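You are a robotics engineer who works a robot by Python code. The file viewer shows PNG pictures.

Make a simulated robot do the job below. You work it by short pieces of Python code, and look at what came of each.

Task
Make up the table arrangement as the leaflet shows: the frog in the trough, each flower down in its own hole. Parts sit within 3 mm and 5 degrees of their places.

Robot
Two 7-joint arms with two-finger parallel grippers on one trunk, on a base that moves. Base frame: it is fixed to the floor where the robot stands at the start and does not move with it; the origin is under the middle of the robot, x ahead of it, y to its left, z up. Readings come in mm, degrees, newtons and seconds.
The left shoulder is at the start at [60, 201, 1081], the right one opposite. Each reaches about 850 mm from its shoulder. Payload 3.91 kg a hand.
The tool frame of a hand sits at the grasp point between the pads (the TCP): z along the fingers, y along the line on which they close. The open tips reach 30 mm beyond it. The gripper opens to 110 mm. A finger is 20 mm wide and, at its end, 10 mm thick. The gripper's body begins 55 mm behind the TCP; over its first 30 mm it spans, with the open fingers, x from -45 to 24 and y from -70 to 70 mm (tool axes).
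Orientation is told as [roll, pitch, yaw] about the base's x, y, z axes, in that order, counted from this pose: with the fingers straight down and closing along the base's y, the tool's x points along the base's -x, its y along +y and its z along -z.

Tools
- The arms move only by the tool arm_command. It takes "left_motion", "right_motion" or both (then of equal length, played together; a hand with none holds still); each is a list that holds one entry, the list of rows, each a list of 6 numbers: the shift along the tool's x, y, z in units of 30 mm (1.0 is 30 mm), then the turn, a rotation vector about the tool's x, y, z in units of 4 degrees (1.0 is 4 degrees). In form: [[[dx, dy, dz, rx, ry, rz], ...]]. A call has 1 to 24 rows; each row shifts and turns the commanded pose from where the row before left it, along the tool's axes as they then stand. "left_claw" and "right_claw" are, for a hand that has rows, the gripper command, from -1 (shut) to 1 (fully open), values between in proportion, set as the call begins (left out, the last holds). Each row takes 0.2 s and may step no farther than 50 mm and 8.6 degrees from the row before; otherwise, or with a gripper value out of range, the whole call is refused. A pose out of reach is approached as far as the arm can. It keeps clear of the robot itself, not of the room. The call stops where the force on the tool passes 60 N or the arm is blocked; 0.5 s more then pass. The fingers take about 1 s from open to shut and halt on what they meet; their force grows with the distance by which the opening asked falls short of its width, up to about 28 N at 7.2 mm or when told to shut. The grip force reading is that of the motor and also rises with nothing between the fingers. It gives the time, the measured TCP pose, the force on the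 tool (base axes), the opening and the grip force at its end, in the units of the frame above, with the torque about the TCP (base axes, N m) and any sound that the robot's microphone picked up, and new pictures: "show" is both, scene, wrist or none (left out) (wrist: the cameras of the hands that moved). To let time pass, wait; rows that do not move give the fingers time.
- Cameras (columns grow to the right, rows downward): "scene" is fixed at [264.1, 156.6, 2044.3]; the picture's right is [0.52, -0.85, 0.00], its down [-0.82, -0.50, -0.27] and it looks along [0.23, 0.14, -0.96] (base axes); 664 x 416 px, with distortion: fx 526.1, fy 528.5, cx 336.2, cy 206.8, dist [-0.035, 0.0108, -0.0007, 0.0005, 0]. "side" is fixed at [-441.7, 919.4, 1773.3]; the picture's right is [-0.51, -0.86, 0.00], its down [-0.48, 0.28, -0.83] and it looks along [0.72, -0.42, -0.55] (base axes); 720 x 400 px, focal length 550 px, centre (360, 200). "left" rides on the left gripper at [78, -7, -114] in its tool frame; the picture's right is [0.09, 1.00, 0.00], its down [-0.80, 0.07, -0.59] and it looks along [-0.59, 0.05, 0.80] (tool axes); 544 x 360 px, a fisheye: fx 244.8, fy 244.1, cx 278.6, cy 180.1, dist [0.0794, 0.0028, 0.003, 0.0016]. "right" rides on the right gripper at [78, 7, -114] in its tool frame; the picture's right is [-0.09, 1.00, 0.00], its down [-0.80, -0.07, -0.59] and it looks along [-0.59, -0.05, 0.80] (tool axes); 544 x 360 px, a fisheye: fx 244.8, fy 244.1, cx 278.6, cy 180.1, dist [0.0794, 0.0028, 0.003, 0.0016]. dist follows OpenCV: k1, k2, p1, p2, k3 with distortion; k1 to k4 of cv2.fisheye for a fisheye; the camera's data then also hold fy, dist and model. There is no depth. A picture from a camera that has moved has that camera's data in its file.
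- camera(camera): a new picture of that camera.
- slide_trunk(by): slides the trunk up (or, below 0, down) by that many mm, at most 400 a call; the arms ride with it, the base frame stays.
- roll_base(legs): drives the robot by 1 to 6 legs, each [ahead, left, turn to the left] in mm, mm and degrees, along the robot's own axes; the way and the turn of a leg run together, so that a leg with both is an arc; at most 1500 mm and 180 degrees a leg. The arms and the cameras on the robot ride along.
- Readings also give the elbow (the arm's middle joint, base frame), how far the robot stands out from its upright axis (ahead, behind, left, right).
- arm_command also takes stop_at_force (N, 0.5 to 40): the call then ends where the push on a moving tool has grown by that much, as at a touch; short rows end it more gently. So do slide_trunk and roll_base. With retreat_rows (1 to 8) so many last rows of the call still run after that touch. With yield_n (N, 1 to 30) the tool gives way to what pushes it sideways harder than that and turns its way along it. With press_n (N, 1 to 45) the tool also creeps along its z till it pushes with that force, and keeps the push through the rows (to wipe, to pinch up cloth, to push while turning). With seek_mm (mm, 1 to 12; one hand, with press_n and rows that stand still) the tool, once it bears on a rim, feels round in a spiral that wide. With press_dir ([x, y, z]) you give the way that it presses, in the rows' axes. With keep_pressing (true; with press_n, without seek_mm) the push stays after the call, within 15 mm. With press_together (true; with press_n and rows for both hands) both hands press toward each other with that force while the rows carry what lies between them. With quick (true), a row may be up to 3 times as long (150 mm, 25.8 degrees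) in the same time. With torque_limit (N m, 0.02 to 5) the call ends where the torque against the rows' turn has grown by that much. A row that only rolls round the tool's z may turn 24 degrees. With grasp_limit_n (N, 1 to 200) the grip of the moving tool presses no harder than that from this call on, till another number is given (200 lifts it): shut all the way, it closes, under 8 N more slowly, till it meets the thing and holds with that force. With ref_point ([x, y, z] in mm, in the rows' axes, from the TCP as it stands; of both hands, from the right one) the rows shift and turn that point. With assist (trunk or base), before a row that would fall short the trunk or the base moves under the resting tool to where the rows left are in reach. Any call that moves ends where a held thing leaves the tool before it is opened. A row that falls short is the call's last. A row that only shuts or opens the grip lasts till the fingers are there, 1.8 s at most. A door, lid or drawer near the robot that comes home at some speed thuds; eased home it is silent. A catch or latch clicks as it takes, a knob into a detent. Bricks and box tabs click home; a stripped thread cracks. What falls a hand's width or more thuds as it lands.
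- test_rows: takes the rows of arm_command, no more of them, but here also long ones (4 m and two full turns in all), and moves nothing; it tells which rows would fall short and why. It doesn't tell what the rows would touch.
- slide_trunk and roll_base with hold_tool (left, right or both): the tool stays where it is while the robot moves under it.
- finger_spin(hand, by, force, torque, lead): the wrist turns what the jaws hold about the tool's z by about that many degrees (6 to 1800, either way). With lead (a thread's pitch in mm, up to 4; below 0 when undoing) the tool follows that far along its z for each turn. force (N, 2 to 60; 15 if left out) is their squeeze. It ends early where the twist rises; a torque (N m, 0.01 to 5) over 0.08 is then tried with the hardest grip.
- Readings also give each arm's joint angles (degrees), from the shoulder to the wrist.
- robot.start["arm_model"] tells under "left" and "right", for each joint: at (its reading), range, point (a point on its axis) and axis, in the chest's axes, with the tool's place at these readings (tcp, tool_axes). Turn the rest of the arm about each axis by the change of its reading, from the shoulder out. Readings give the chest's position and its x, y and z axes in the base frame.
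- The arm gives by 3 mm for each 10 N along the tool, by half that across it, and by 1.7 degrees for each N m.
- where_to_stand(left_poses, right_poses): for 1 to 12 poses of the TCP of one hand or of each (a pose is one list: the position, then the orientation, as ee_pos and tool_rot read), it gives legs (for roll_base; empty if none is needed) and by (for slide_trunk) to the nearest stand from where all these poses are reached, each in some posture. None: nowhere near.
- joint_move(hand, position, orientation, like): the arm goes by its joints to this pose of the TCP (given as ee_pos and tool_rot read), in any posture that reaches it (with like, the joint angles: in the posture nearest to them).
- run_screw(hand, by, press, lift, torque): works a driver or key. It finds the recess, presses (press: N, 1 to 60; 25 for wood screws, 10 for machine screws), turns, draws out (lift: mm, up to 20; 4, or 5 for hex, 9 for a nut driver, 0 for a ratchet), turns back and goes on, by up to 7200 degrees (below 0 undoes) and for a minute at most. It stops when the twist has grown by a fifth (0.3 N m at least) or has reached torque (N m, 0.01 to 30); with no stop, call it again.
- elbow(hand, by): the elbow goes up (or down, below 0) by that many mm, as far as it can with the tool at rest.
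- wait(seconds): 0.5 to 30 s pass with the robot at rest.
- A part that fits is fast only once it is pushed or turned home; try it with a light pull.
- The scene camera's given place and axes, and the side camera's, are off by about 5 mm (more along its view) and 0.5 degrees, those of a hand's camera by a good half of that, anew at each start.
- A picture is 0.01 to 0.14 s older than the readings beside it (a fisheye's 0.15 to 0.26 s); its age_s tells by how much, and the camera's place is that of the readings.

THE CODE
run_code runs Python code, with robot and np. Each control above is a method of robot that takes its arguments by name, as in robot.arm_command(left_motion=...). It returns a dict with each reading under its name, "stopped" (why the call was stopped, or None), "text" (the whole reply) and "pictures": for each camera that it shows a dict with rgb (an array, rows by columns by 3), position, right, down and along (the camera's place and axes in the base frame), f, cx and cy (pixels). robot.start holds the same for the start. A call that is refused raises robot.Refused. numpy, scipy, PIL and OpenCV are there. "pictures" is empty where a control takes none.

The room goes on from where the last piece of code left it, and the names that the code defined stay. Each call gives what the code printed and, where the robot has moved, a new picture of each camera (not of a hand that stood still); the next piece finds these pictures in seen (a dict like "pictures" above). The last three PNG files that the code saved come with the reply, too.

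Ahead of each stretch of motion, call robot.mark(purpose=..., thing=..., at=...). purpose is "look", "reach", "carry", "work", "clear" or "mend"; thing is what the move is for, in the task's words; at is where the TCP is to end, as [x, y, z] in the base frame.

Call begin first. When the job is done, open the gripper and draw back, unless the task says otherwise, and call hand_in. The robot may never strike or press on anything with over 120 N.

Request:
begin()

```text
The code runs in /workdir/runs/start0.
t: 0.0
left_ee_pos: [295.0, 383.8, 1309.6]
left_tool_rot: [0.0, 0.0, 0.1]
left_force: [-0.3, 1.0, 0.4]
left_moment: [0.0, 0.0, -0.02]
left_opening: 110.2
left_grasp_force: 0.1
left_joint angles: [22.7, -8.2, 14.1, 72.0, -19.2, 111.7, -16.6]
left_elbow: [14.8, 296.8, 1403.9]
right_ee_pos: [309.9, 10.0, 1312.5]
right_tool_rot: [0.1, 0.0, 0.0]
right_force: [0.3, 0.1, -0.1]
right_moment: [0.02, -0.02, 0.01]
right_opening: 109.9
right_grasp_force: 0.1
right_joint angles: [-54.5, 20.0, 0.2, 66.0, -12.3, 110.0, 52.0]
right_elbow: [126.5, -223.2, 1412.7]
trunk travel left (down, up): [-525.0, 65.0]
robot x, y, heading: [-2.1, -1.3, 0.2]
stands out: [361.0, 287.0, 452.0, 300.0]
chest position: [0.2, 0.8, 1081.3]
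chest axes: [[1.0, 0.0, -0.0009], [0.0, 1.0, -0.0008], [0.0009, 0.0008, 1.0]]
at 0 s; pictures: scene, right, left, side
```

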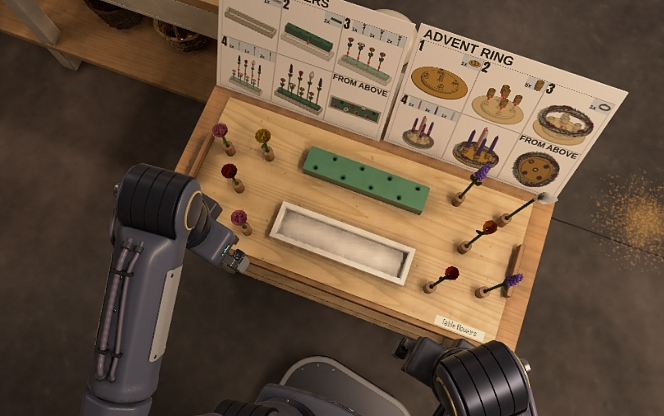

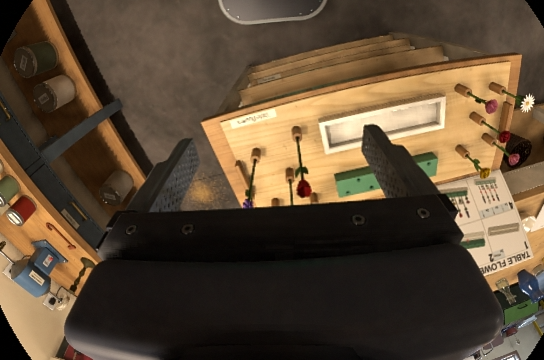

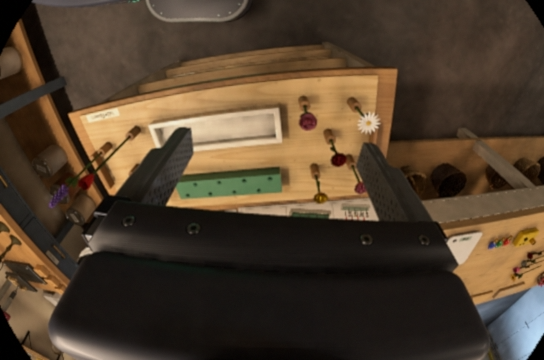

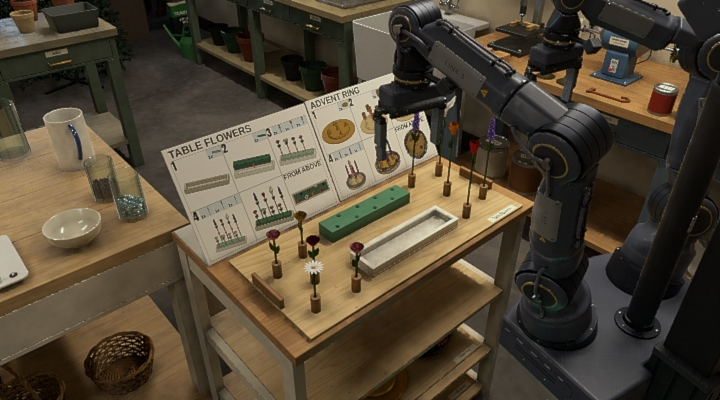

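```python
from PIL import Image
import cv2, json
print(robot.start.keys())
P=robot.start['pictures']
for k,v in P.items():
    print(k,{a:(b if a!='rgb' else b.shape) for a,b in v.items()})
def up(img,box,s,name):
    x0,y0,x1,y1=box
    im=Image.fromarray(img[y0:y1,x0:x1]).resize(((x1-x0)*s,(y1-y0)*s),Image.LANCZOS)
    im.save(name)
up(P['scene']['rgb'],(200,0,430,150),6,'a.png')
up(P['side']['rgb'],(150,90,350,270),6,'b.png')
up(P['scene']['rgb'],(170,80,570,360),3,'c.png')
print(robot.start['arm_model'])
```

```text
dict_keys(['stopped', 'text', 't', 'left_ee_pos', 'left_tool_rot', 'left_force', 'left_moment', 'left_opening', 'left_grasp_force', 'left_joint angles', 'left_elbow', 'right_ee_pos', 'right_tool_rot', 'right_force', 'right_moment', 'right_opening', 'right_grasp_force', 'right_joint angles', 'right_elbow', 'trunk travel left (down, up)', 'robot x, y, heading', 'stands out', 'chest position', 'chest axes', 'pictures', 'arm_model'])
scene {'position': array([ 264.1,  156.6, 2044.3]), 'right': array([ 0.5204, -0.8539,  0.    ]), 'down': array([-0.8226, -0.5013, -0.2683]), 'along': array([ 0.2291,  0.1396, -0.9633]), 'f': 526.1, 'cx': 336.2, 'cy': 206.8, 'fy': 528.5, 'dist': array([-0.035 ,  0.0108, -0.0007,  0.0005,  0.    ]), 'model': 'radial', 'age_s': 0.085, 'rgb': (416, 664, 3)}
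right {'position': array([ 231.7,   18.4, 1426.5]), 'right': array([ 0.0877,  0.9961, -0.0025]), 'down': array([ 0.802 , -0.0691,  0.5934]), 'along': array([ 0.5909, -0.0541, -0.805 ]), 'f': 244.8, 'cx': 278.6, 'cy': 180.1, 'fy': 244.1, 'dist': array([0.0794, 0.0028, 0.003 , 0.0016]), 'model': 'fisheye', 'age_s': 0.153, 'rgb': (360, 544, 3)}
left {'position': array([ 215.4,  376.1, 1424.9]), 'right': array([-0.0883,  0.9961,  0.    ]), 'down': array([0.8021, 0.0711, 0.593 ]), 'along': array([ 0.5906,  0.0523, -0.8052]), 'f': 244.8, 'cx': 278.6, 'cy': 180.1, 'fy': 244.1, 'dist': array([0.0794, 0.0028, 0.003 , 0.0016]), 'model': 'fisheye', 'age_s': 0.198, 'rgb': (360, 544, 3)}
side {'position': array([-441.7,  919.4, 1773.3]), 'right': array([-0.5088, -0.8609,  0.    ]), 'down': array([-0.4758,  0.2812, -0.8334]), 'along': array([ 0.7175, -0.424 , -0.5527]), 'f': 549.5, 'cx': 360.0, 'cy': 200.0, 'age_s': 0.101, 'rgb': (400, 720, 3)}
{'left': {'at': [22.69, -8.21, 14.05, 72.0, -19.23, 111.66, -16.56], 'range': [[-129.0, 129.0], [-84.0, 118.0], [-147.0, 147.0], [2.0, 152.0], [-164.0, 164.0], [-115.0, 115.0], [-172.0, 172.0]], 'point': [[59.2, 145.5, -150.8], [59.0, 200.6, 0.4], [45.6, 229.7, 96.6], [14.2, 297.5, 321.1], [103.1, 324.0, 358.1], [292.0, 380.1, 436.6], [292.1, 380.1, 366.6]], 'axis': [[-0.0009, 0.3422, 0.9397], [-0.3855, 0.8669, -0.316], [0.1326, -0.2869, -0.9488], [-0.1522, 0.9399, -0.3055], [-0.8905, -0.2646, -0.3702], [-0.285, 0.9585, 0.0005], [-0.001, -0.0008, 1.0]], 'slides': [False, False, False, False, False, False, False], 'tcp': [292.2, 380.2, 231.6], 'tool_axes': [[-1.0, 0.0001, -0.001], [0.0001, 1.0, 0.0008], [0.001, 0.0008, -1.0]]}, 'right': {'at': [-54.47, 20.05, 0.16, 66.05, -12.27, 110.05, 52.04], 'range': [[-129.0, 129.0], [-84.0, 118.0], [-147.0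, 147.0], [2.0, 152.0], [-164.0, 164.0], [-115.0, 115.0], [-172.0, 172.0]], 'point': [[59.2, -146.9, -151.0], [59.0, -202.2, 0.1], [79.1, -208.4, 99.3], [126.1, -222.8, 330.8], [183.7, -148.9, 365.1], [306.2, 8.2, 438.1], [306.3, 8.3, 368.1]], 'axis': [[0.0009, 0.3436, -0.9391], [-0.814, 0.5458, 0.199], [0.1983, -0.0608, 0.9783], [-0.8155, 0.5434, 0.1991], [0.5774, 0.7405, 0.344], [-0.7885, 0.615, -0.0004], [0.0011, 0.0007, -1.0]], 'slides': [False, False, False, False, False, False, False], 'tcp': [306.4, 8.4, 233.1], 'tool_axes': [[-1.0, 0.0, -0.0011], [0.0, 1.0, 0.0007], [0.0011, 0.0007, -1.0]]}}
at 0 s; pictures: a.png, b.png, c.png
```

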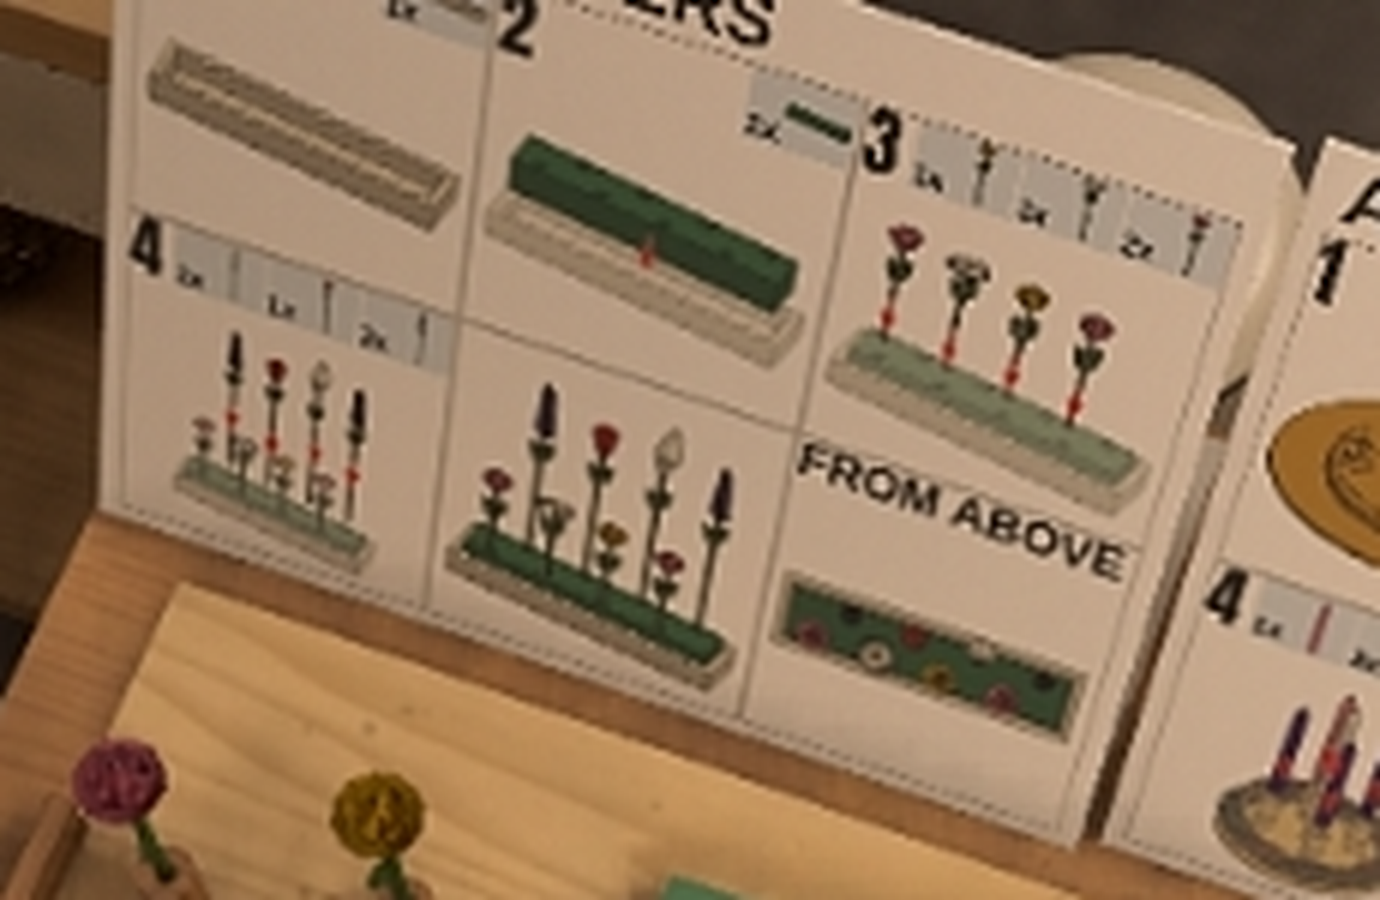

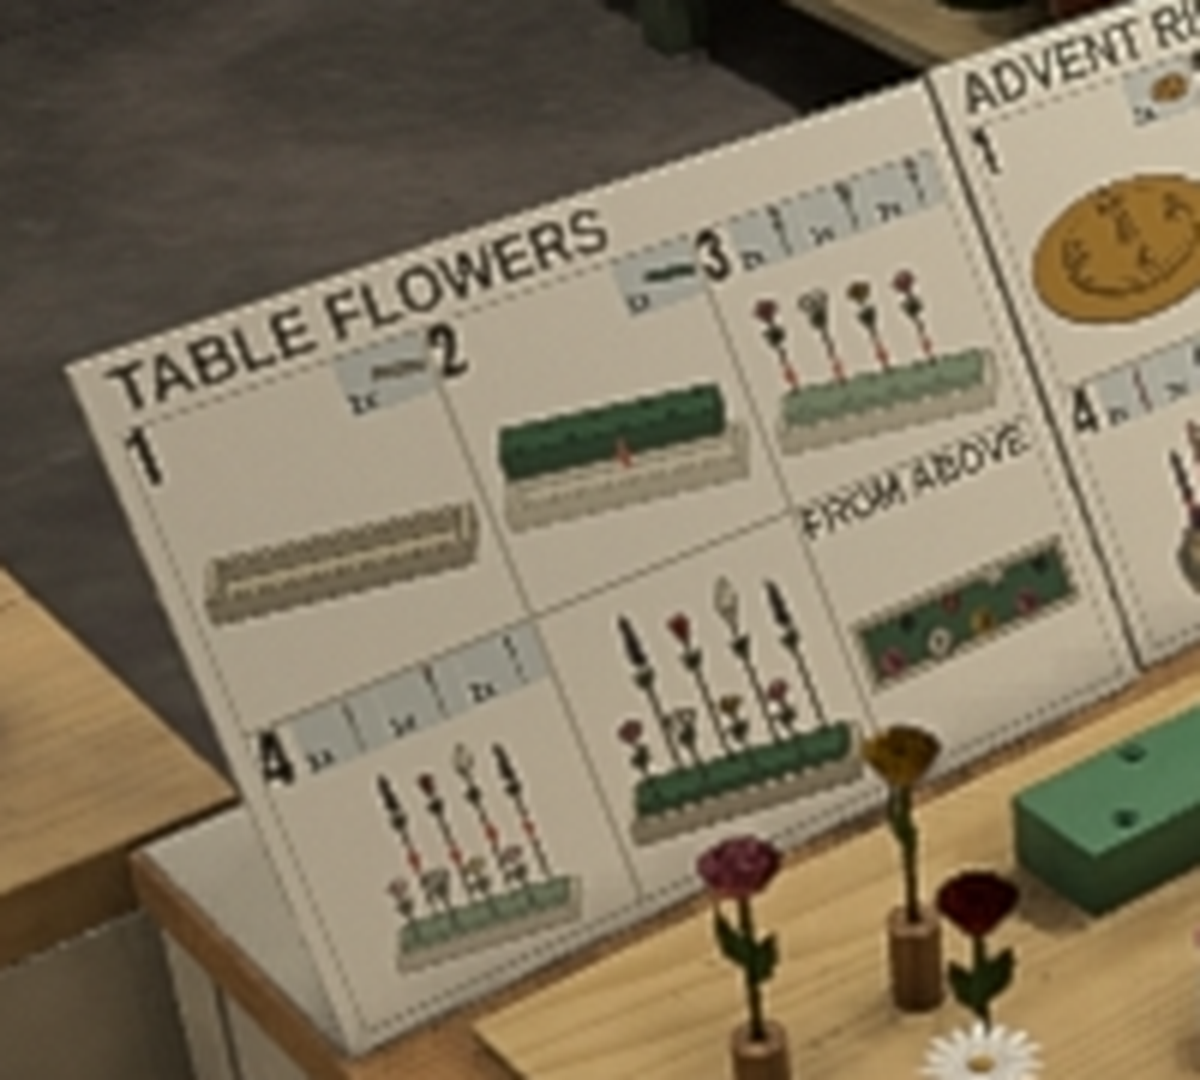

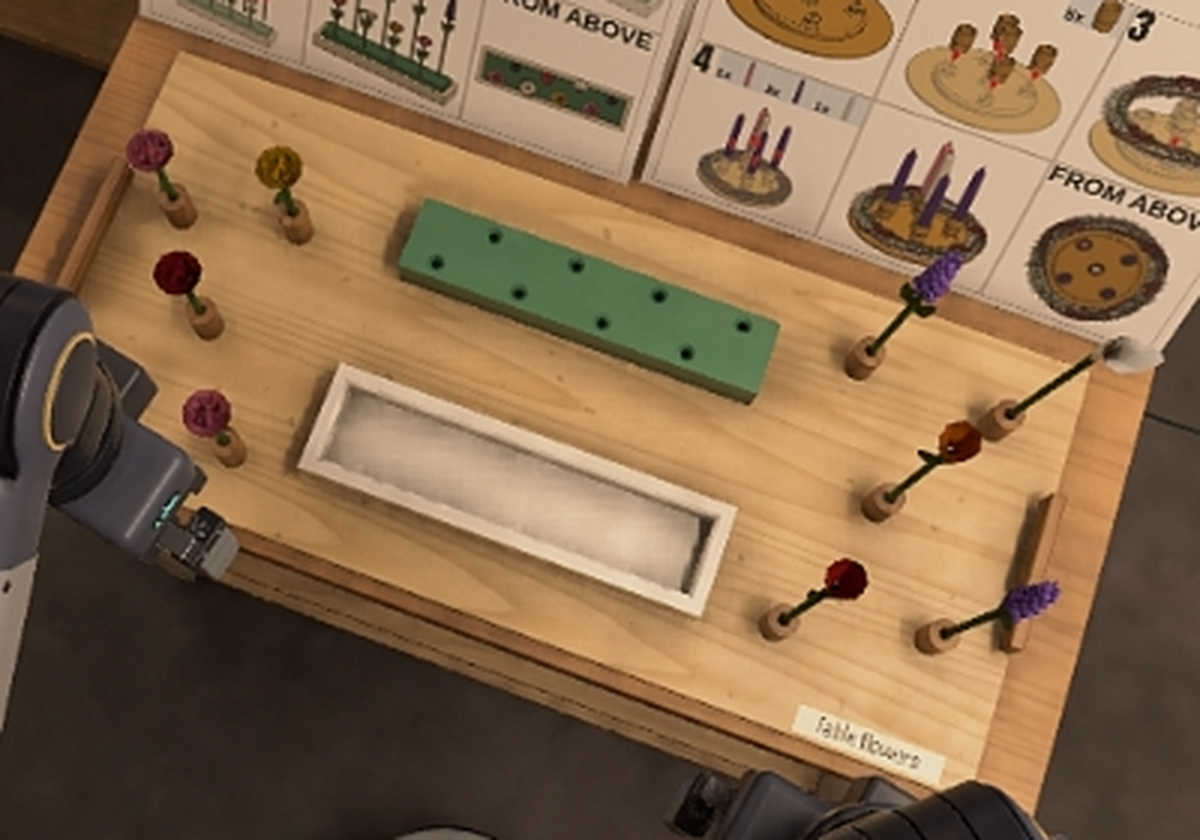

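```python
def camR(c): return np.array([c['right'],c['down'],c['along']],float)
def Kmat(c): return np.array([[c['f'],0,c['cx']],[0,c.get('fy',c['f']),c['cy']],[0,0,1.]])
def ray(c,uv):
    uv=np.array(uv,float).reshape(-1,1,2)
    m=c.get('model')
    if m=='fisheye': n=cv2.fisheye.undistortPoints(uv,Kmat(c),np.array(c['dist'],float))
    elif m=='radial': n=cv2.undistortPoints(uv,Kmat(c),np.array(c['dist'],float))
    else: n=cv2.undistortPoints(uv,Kmat(c),None)
    n=n.reshape(-1,2)
    d=np.c_[n,np.ones(len(n))]@camR(c)
    d/=np.linalg.norm(d,axis=1)[:,None]
    return d[0] if len(d)==1 else d
def proj(c,X):
    X=np.array(X,float).reshape(-1,3)
    q=(X-c['position'])@camR(c).T
    m=c.get('model')
    if m=='fisheye':
        r=np.hypot(q[:,0],q[:,1]); th=np.arctan2(r,q[:,2]); k=c['dist']
        td=th*(1+k[0]*th**2+k[1]*th**4+k[2]*th**6+k[3]*th**8)
        s=td/np.maximum(r,1e-9)
        uv=np.c_[q[:,0]*s*c['f']+c['cx'],q[:,1]*s*c['fy']+c['cy']]
    else:
        uv,_=cv2.projectPoints(q,np.zeros(3),np.zeros(3),Kmat(c),np.array(c['dist'],float) if m=='radial' else None)
        uv=uv.reshape(-1,2)
    return uv[0] if len(uv)==1 else uv
def onz(c,uv,z):
    d=ray(c,uv); d=np.atleast_2d(d); p=np.array(c['position'])
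    r=p+d*((z-p[2])/d[:,2])[:,None]
    return r[0] if len(r)==1 else r
def tri(obs):
    A=np.zeros((3,3));b=np.zeros(3)
    for c,uv in obs:
        d=ray(c,uv);M=np.eye(3)-np.outer(d,d);A+=M;b+=M@c['position']
    X=np.linalg.solve(A,b)
    return X,[np.round(proj(c,X)-np.array(uv),1) for c,uv in obs]
def upg(img,box,s,name,grid=10,pts=None):
    from PIL import ImageDraw
    x0,y0,x1,y1=box
    im=Image.fromarray(img[y0:y1,x0:x1]).resize(((x1-x0)*s,(y1-y0)*s),Image.BICUBIC)
    d=ImageDraw.Draw(im)
    if grid:
        for x in range((x0//grid+1)*grid,x1,grid):
            X=(x-x0+.5)*s; d.line([X,0,X,8],fill=(0,255,255)); d.text((X+2,8),str(x),fill=(0,255,255))
        for y in range((y0//grid+1)*grid,y1,grid):
            Y=(y-y0+.5)*s; d.line([0,Y,8,Y],fill=(0,255,255)); d.text((10,Y-5),str(y),fill=(0,255,255))
    if pts is not None:
        for u,v in np.atleast_2d(pts):
            X=(u-x0+.5)*s;Y=(v-y0+.5)*s
            d.line([X-5,Y,X+5,Y],fill=(0,255,255)); d.line([X,Y-5,X,Y+5],fill=(0,255,255))
    im.save(name)
upg(P['side']['rgb'],(240,190,400,330),8,'a.png')
upg(P['side']['rgb'],(370,90,530,250),7,'b.png')
upg(P['scene']['rgb'],(260,135,440,295),7,'c.png')
```

```text
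at 0 s; pictures: a.png, b.png, c.png
```

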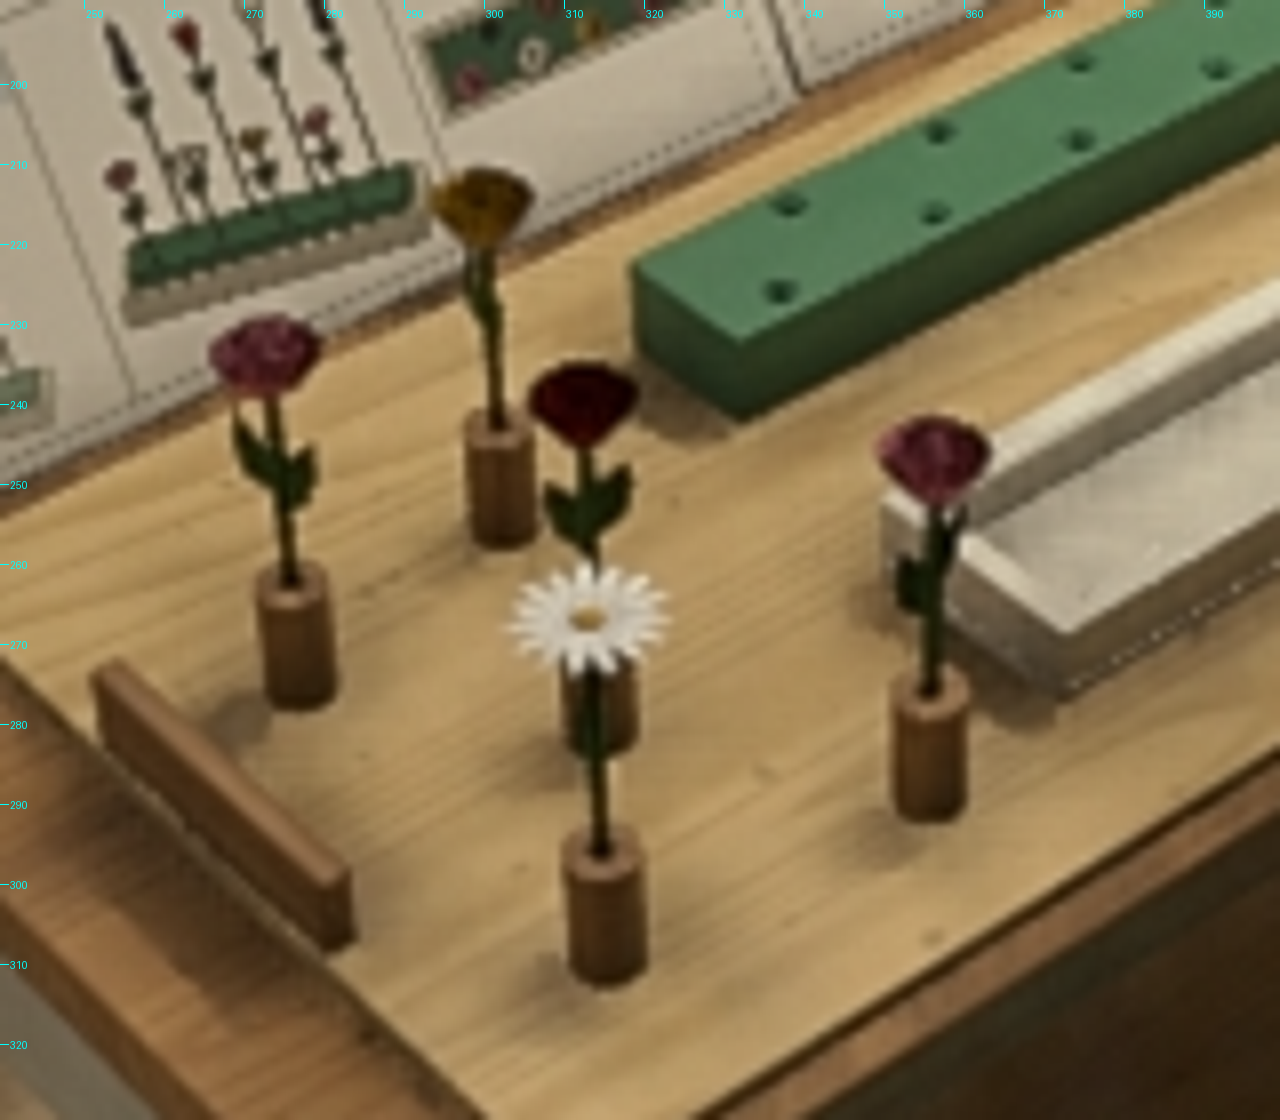

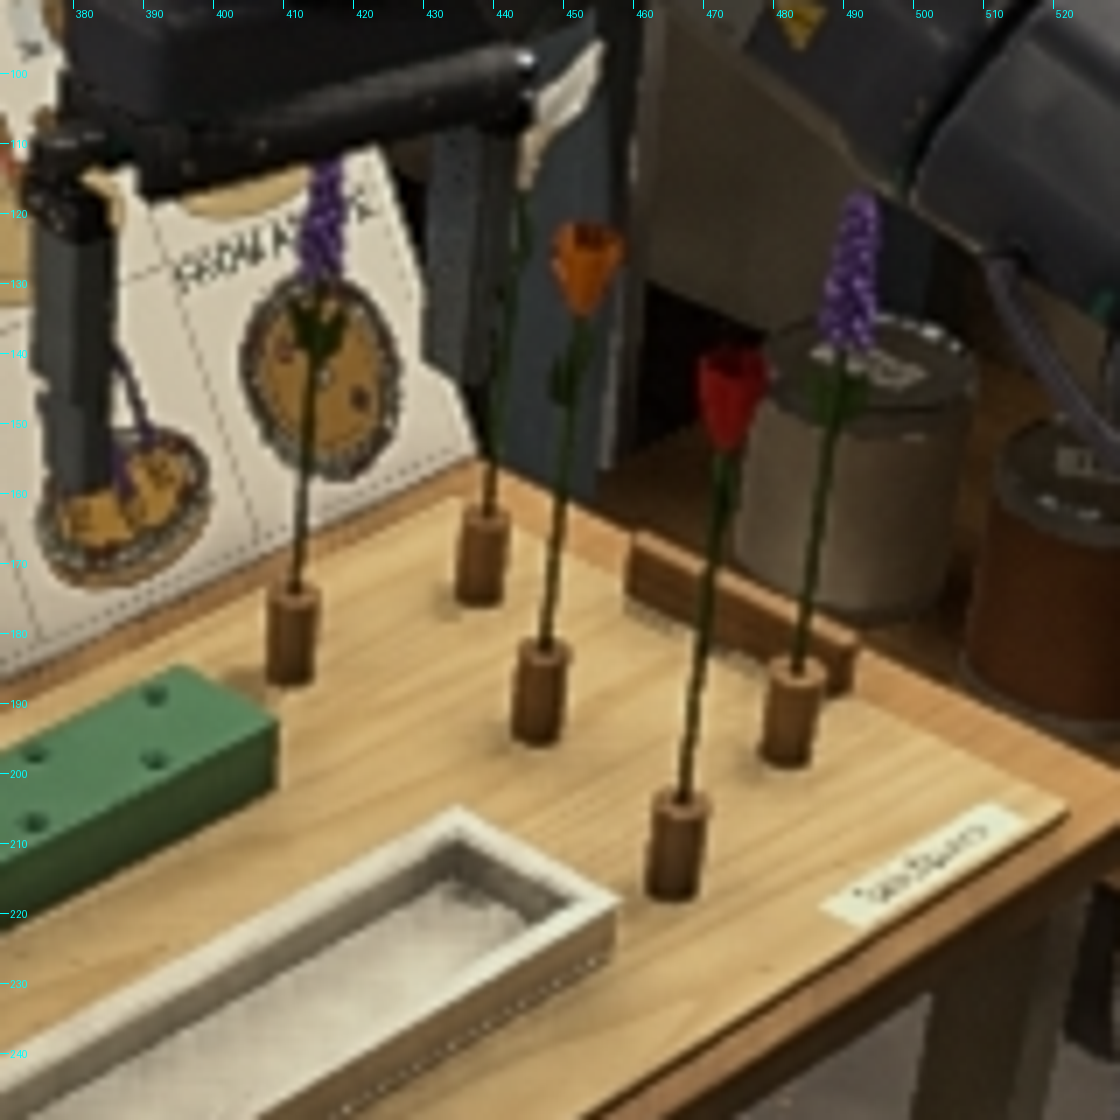

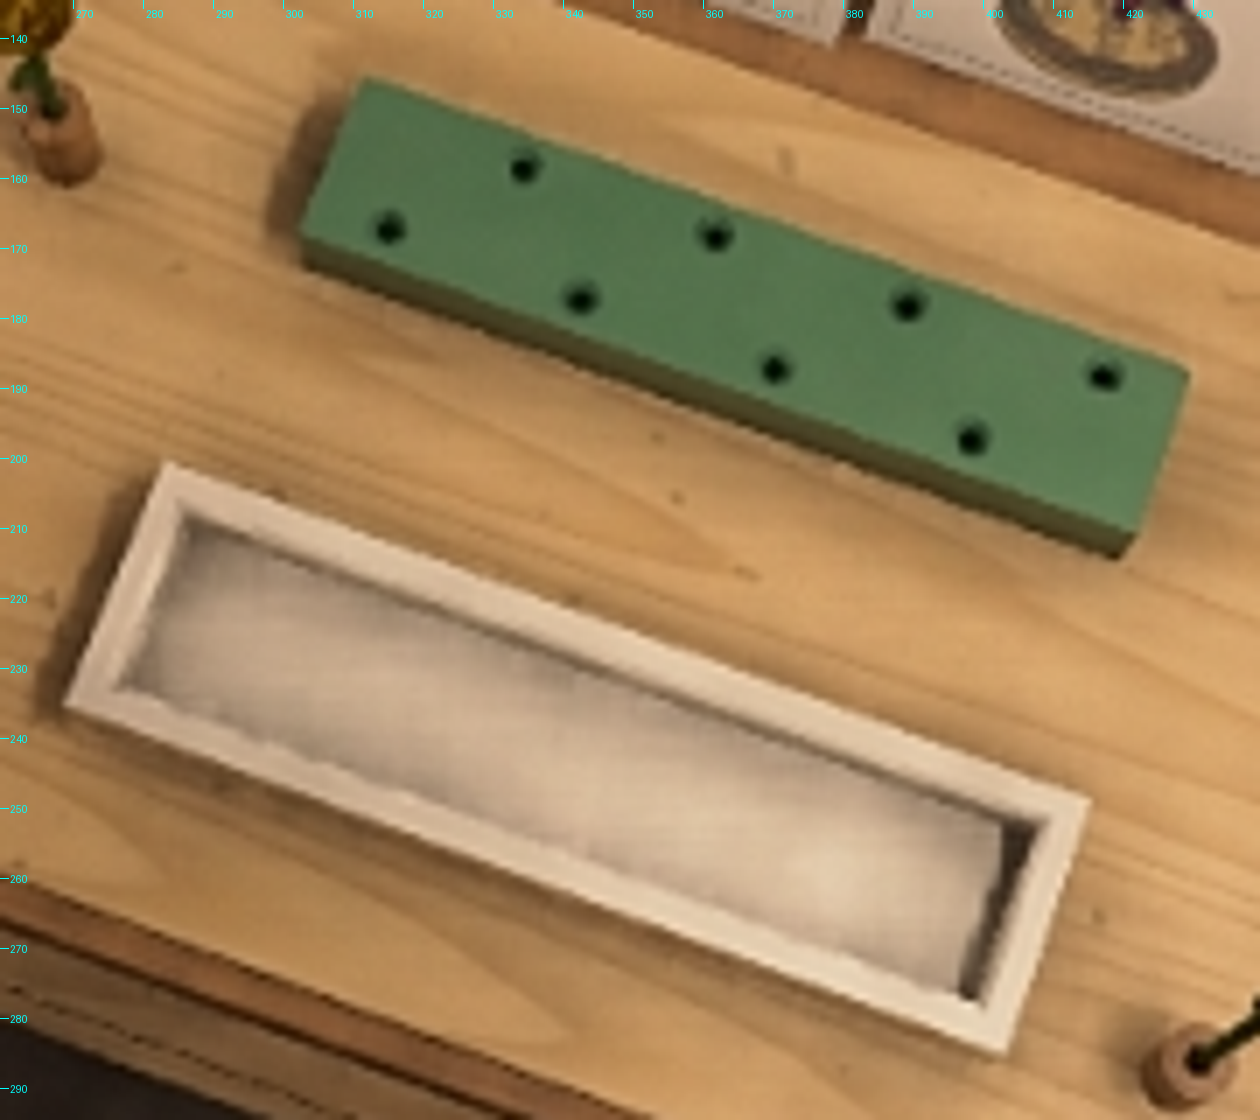

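```python
def px(X,Y,x0,y0,s): return (x0+X/s-.5,y0+Y/s-.5)
sc=lambda X,Y:px(X,Y,260,135,7)
sa=lambda X,Y:px(X,Y,240,190,8)
sb=lambda X,Y:px(X,Y,370,90,7)
S,D=P['scene'],P['side']
obs={'F1':(sc(390,229),sa(780,291)),'F2':(sc(581,299),sa(934,213)),'F3':(sc(775,369),sa(1078,140)),'F4':(sc(972,439),sa(1216,69)),
'B1':(sc(524,168),sa(790,205)),'B2':(sc(715,236),sa(938,131)),'B3':(sc(908,305),sa(1080,63)),'B4':(sc(1104,376),sb(154,695)),
'fBL':(sc(364,76),sa(632,264)),'fFL':(sc(301,233),sa(742,341)),'fBR':(sc(1190,372),sb(183,664)),'fFR':(sc(1138,535),sb(278,718)),
'fFLb':(sc(304,270),sa(742,423)),'fFRb':(sc(1120,560),sb(277,786)),
'tBL':(sc(165,461),sa(882,503)),'tFL':(sc(65,706),sa(1066,630)),'tBR':(sc(1091,800),sb(457,806)),'tFR':(sc(1004,1054),sb(620,902))}
np.set_printoptions(suppress=True,precision=1,linewidth=160)
for k,(a,b) in obs.items():
    print(k,*tri([(S,a),(D,b)]))
upg(P['scene']['rgb'],(195,110,295,250),8,'a.png')
upg(P['scene']['rgb'],(410,155,570,310),7,'b.png')
upg(P['left']['rgb'],(130,80,400,220),5,'c.png')
```

```text
F1 [573.4 397.  941.8] [array([1. , 3.7]), array([-3. , -1.3])]
F2 [584.8 333.3 942.4] [array([1. , 3.7]), array([-3. , -1.2])]
F3 [597.1 269.8 941.9] [array([0.9, 3.6]), array([-2.8, -1.1])]
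F4 [609.5 205.9 941.8] [array([0.9, 3.6]), array([-2.7, -1. ])]
B1 [613.  371.5 942.4] [array([1. , 3.6]), array([-2.9, -1.2])]
B2 [624.9 308.1 942.8] [array([0.9, 3.6]), array([-2.8, -1.1])]
B3 [636.8 244.5 942.1] [array([0.9, 3.7]), array([-2.8, -1.1])]
B4 [648.4 180.6 943. ] [array([0.9, 3.6]), array([-2.7, -1. ])]
fBL [612.6 431.  941.3] [array([1.1, 4. ]), array([-3.3, -1.5])]
fFL [557.4 420.1 941.3] [array([1.1, 4. ]), array([-3.3, -1.4])]
fBR [663.  157.6 942.9] [array([1. , 3.9]), array([-2.9, -1. ])]
fFR [609.3 146.8 942.2] [array([0.9, 3.6]), array([-2.7, -0.9])]
fFLb [556.4 420.9 909.1] [array([1. , 3.6]), array([-3. , -1.3])]
fFRb [608.6 146.9 910.3] [array([1. , 3.9]), array([-3., -1.])]
tBL [473.2 417.8 933.4] [array([1.1, 4.2]), array([-3.6, -1.4])]
tFL [391.6 401.9 935.6] [array([0.9, 3.9]), array([-3.5, -1.2])]
tBR [530.  118.1 935.9] [array([1. , 4.1]), array([-3.2, -0.9])]
tFR [449.2 102.7 933.6] [array([1. , 4.2]), array([-3.4, -0.8])]
at 0 s; pictures: a.png, b.png, c.png
```

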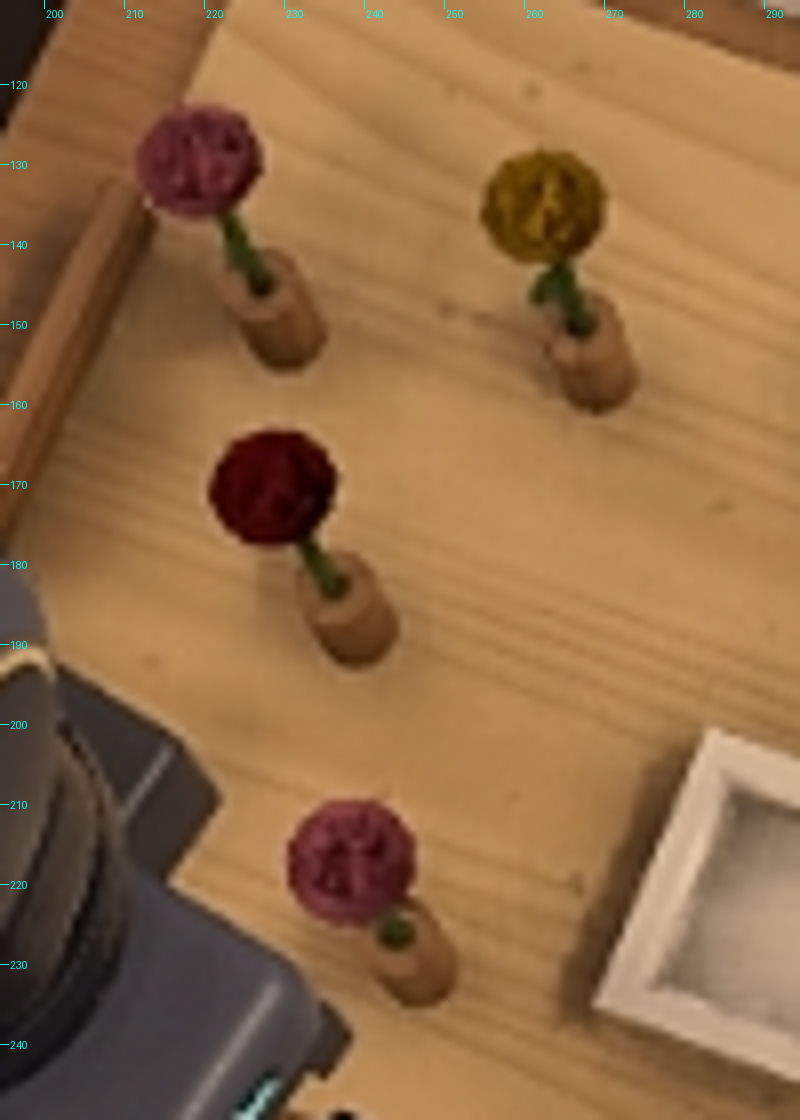

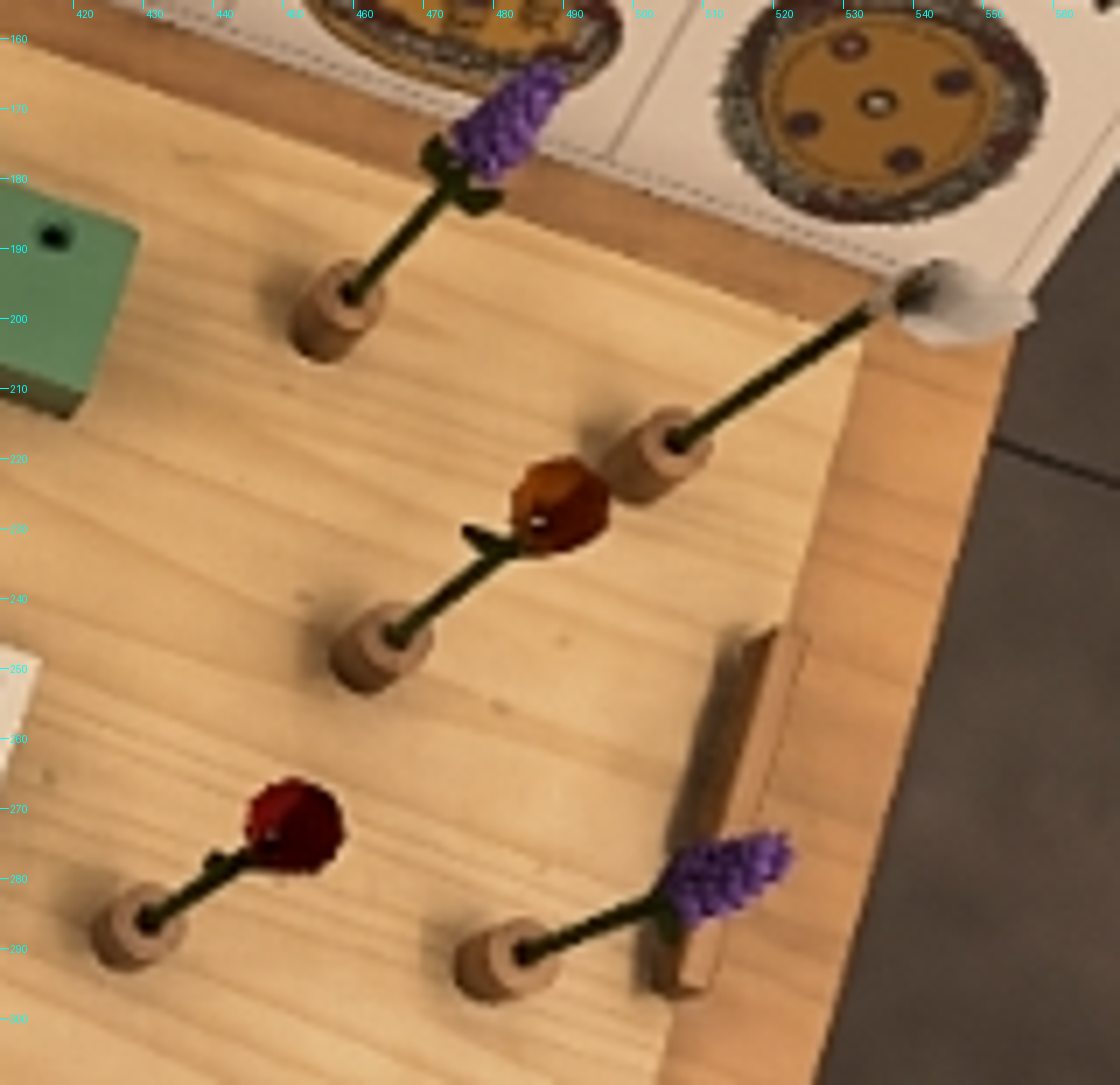

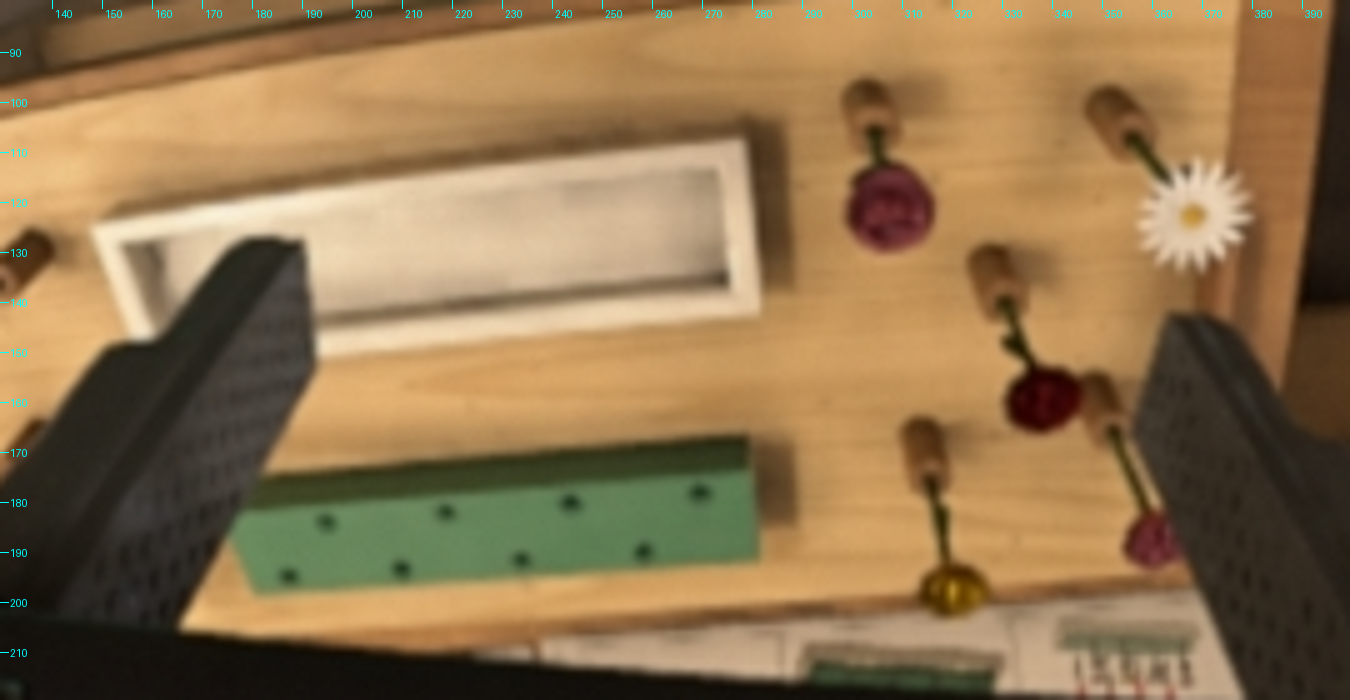

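```python
upg(P['right']['rgb'],(220,90,400,230),7,'a.png')
upg(P['right']['rgb'],(380,70,544,230),7,'b.png')
upg(P['left']['rgb'],(30,100,200,240),7,'c.png')
```

```text
at 0 s; pictures: a.png, b.png, c.png
```

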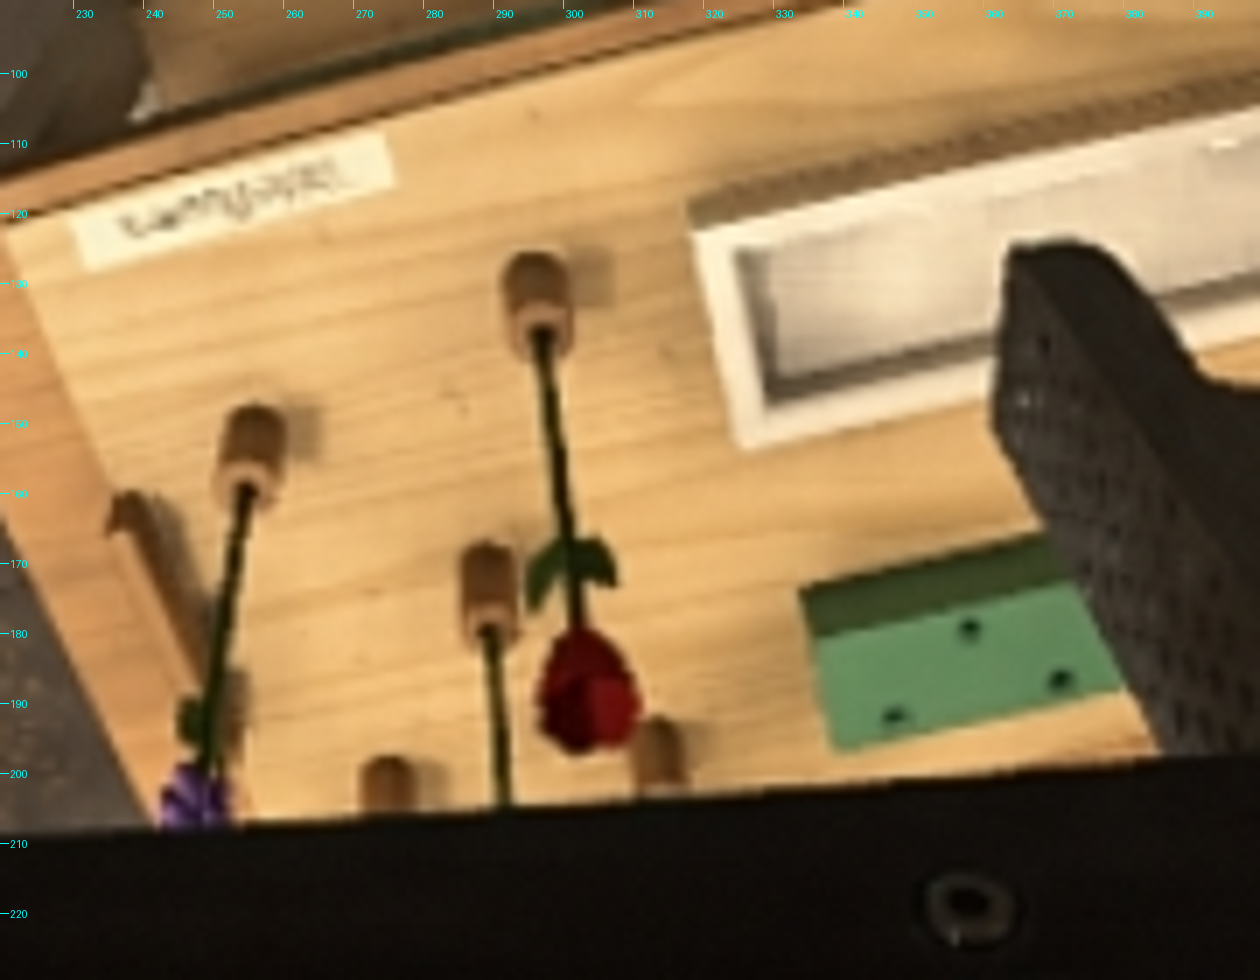

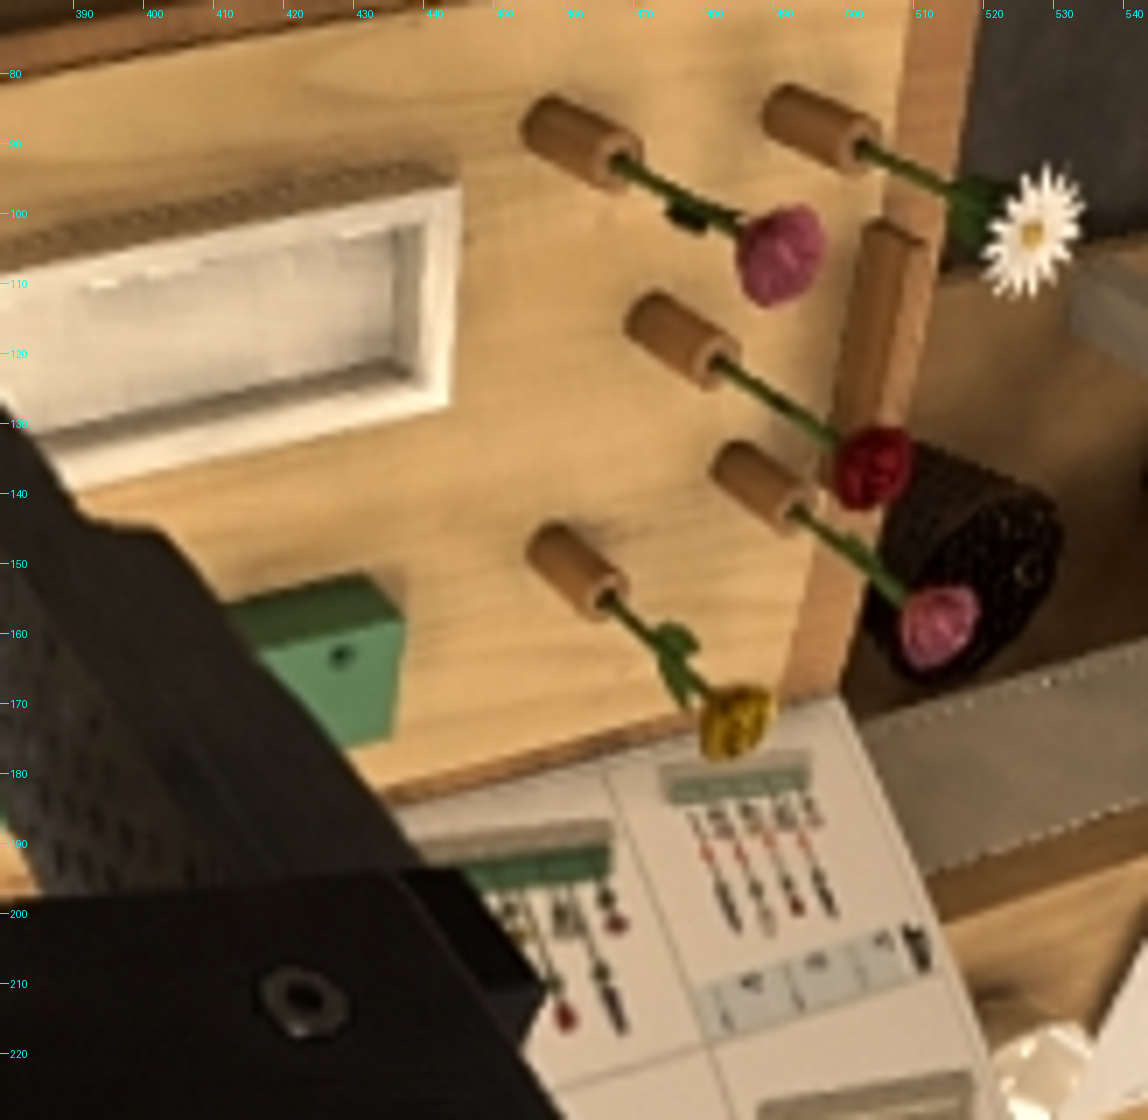

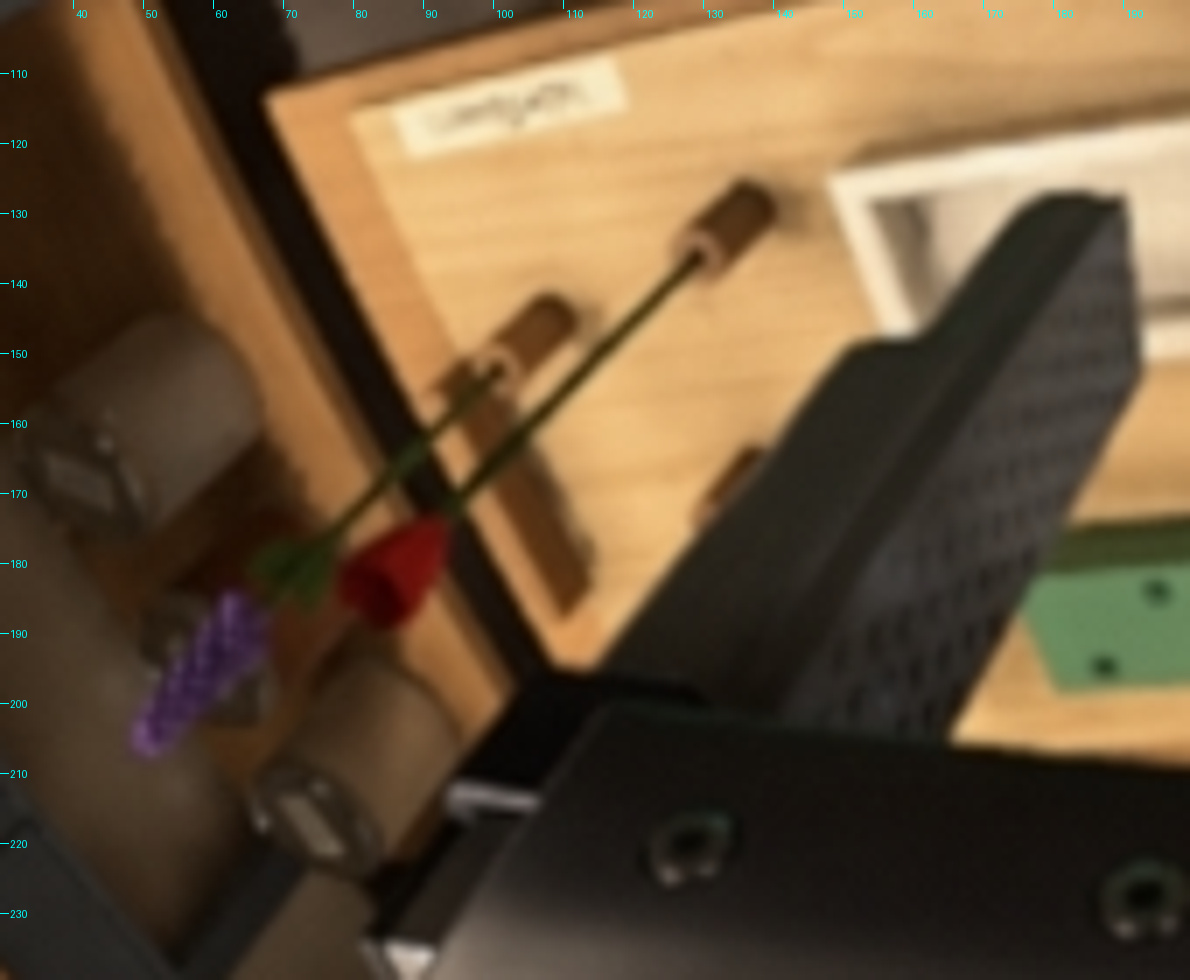

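```python
from scipy.spatial.transform import Rotation as Rot
from scipy.optimize import least_squares
R0=np.diag([-1.,1,-1])
def toolR(rpy): return Rot.from_euler('xyz',rpy,degrees=True).as_matrix()@R0
def toRPY(R): return Rot.from_matrix(R@R0).as_euler('xyz',degrees=True)
views={'S':('scene',P['scene']),'D':('side',P['side']),'L0':('left',P['left']),'R0':('right',P['right'])}
OB=[]
def add(v,f,d,sig=0.5):
    for k,p in d.items(): OB.append((v,k,np.array(px(*p,*f)),sig))
for k,(a,b) in obs.items():
    s=0.3 if k[0] in 'FB' else 0.7
    OB.append(('S',k,np.array(a),s)); OB.append(('D',k,np.array(b),s))
add('L0',(130,80,5),dict(F1=(700,493),F2=(571,503),F3=(447,512),F4=(327,522),B1=(643,552),B2=(521,560),B3=(402,569),B4=(289,576)),0.3)
add('L0',(130,80,5),dict(fBL=(760,559),fBR=(253,594),fFLb=(747,436),tFL=(745,138),tBL=(761,314),tFR=(92,227),pinkA=(876,130),daisy=(1131,137),dark=(1004,300),pinkB=(1113,430),yellow=(931,478),daisyC=(1192,215)),0.7)
add('L0',(30,100,7),dict(red=(700,254),lavA=(497,374),trayFR=(351,114),lab1=(386,104),lab2=(613,55),lab3=(629,108),lab4=(409,160)),0.7)
add('R0',(220,90,7),dict(F4=(969,629),B4=(895,715),B3=(1061,680)),0.3)
add('R0',(220,90,7),dict(red=(541,333),lavA=(247,489),orange=(489,630),fFR=(815,637),fBR=(835,752),fFRb=(798,591),tFR=(692,233),tBR=(742,451),trayFR=(3,230),lab1=(70,213),lab2=(383,132),lab3=(398,186),lab4=(87,271)),0.7)
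add('R0',(380,70,7),dict(pinkA=(619,160),daisy=(862,148),dark=(718,362),pinkB=(795,511),yellow=(606,598),daisyC=(1033,233),tFL=(461,187),tBL=(451,406),F1=(342,656),fFL=(404,621),fBL=(391,738),fFLb=(364,574)),0.6)
add('S',(195,110,8),dict(pinkB=(262,284),yellow=(581,326),dark=(335,587),pinkA=(396,932)))
add('S',(410,155,7),dict(lavB=(351,293),calla=(677,440),orange=(397,635),red=(148,919),lavA=(524,953)))
add('D',(240,190,8),dict(pinkB=(290,582),yellow=(497,426),pinkA=(930,692),daisy=(601,851),daisyC=(588,618)))
add('D',(370,90,7),dict(lavB=(295,592),calla=(487,513),orange=(545,648),red=(684,799),lavA=(797,668),trayFR=(1069,807)))
CN=['scene','side','left','right']
CORR={k:np.zeros(6) for k in CN}
def cor(name,c,e=None):
    e=CORR[name] if e is None else e
    R=camR(c); U,_,Vt=np.linalg.svd(R); R=U@Vt
    c2=dict(c); c2['position']=np.array(c['position'])+e[:3]@R
    R2=Rot.from_rotvec(np.radians(e[3:])).as_matrix().T@R
    c2['right'],c2['down'],c2['along']=R2
    return c2
st=robot.start
for h in ['left','right']:
    T=toolR(st[h+'_tool_rot']);p=np.array(st[h+'_ee_pos'])
    print(h,(P[h]['position']-p)@T); print(np.round(camR(P[h])@T*1000))
    pts=[p+T@np.array([x,y,30]) for y in(-55,55) for x in (10,-10)]
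    uv=proj(P[h],pts);print(uv)
    upg(P[h]['rgb'],(150,105,410,215),5,h+'.png',pts=uv)
```

```text
left [  79.6   -7.6 -115.3]
[[  87.  996.    0.]
 [-802.   70. -593.]
 [-591.   51.  805.]]
[[198.  129.4]
 [200.5 155.2]
 [361.  142.2]
 [353.8 166.5]]
right [  78.2    8.6 -114. ]
[[ -88.  996.    4.]
 [-802.  -68. -594.]
 [-591.  -56.  805.]]
[[194.8 141.2]
 [202.1 165.7]
 [359.5 128.3]
 [357.  154.5]]
at 0 s; pictures: left.png, right.png
```

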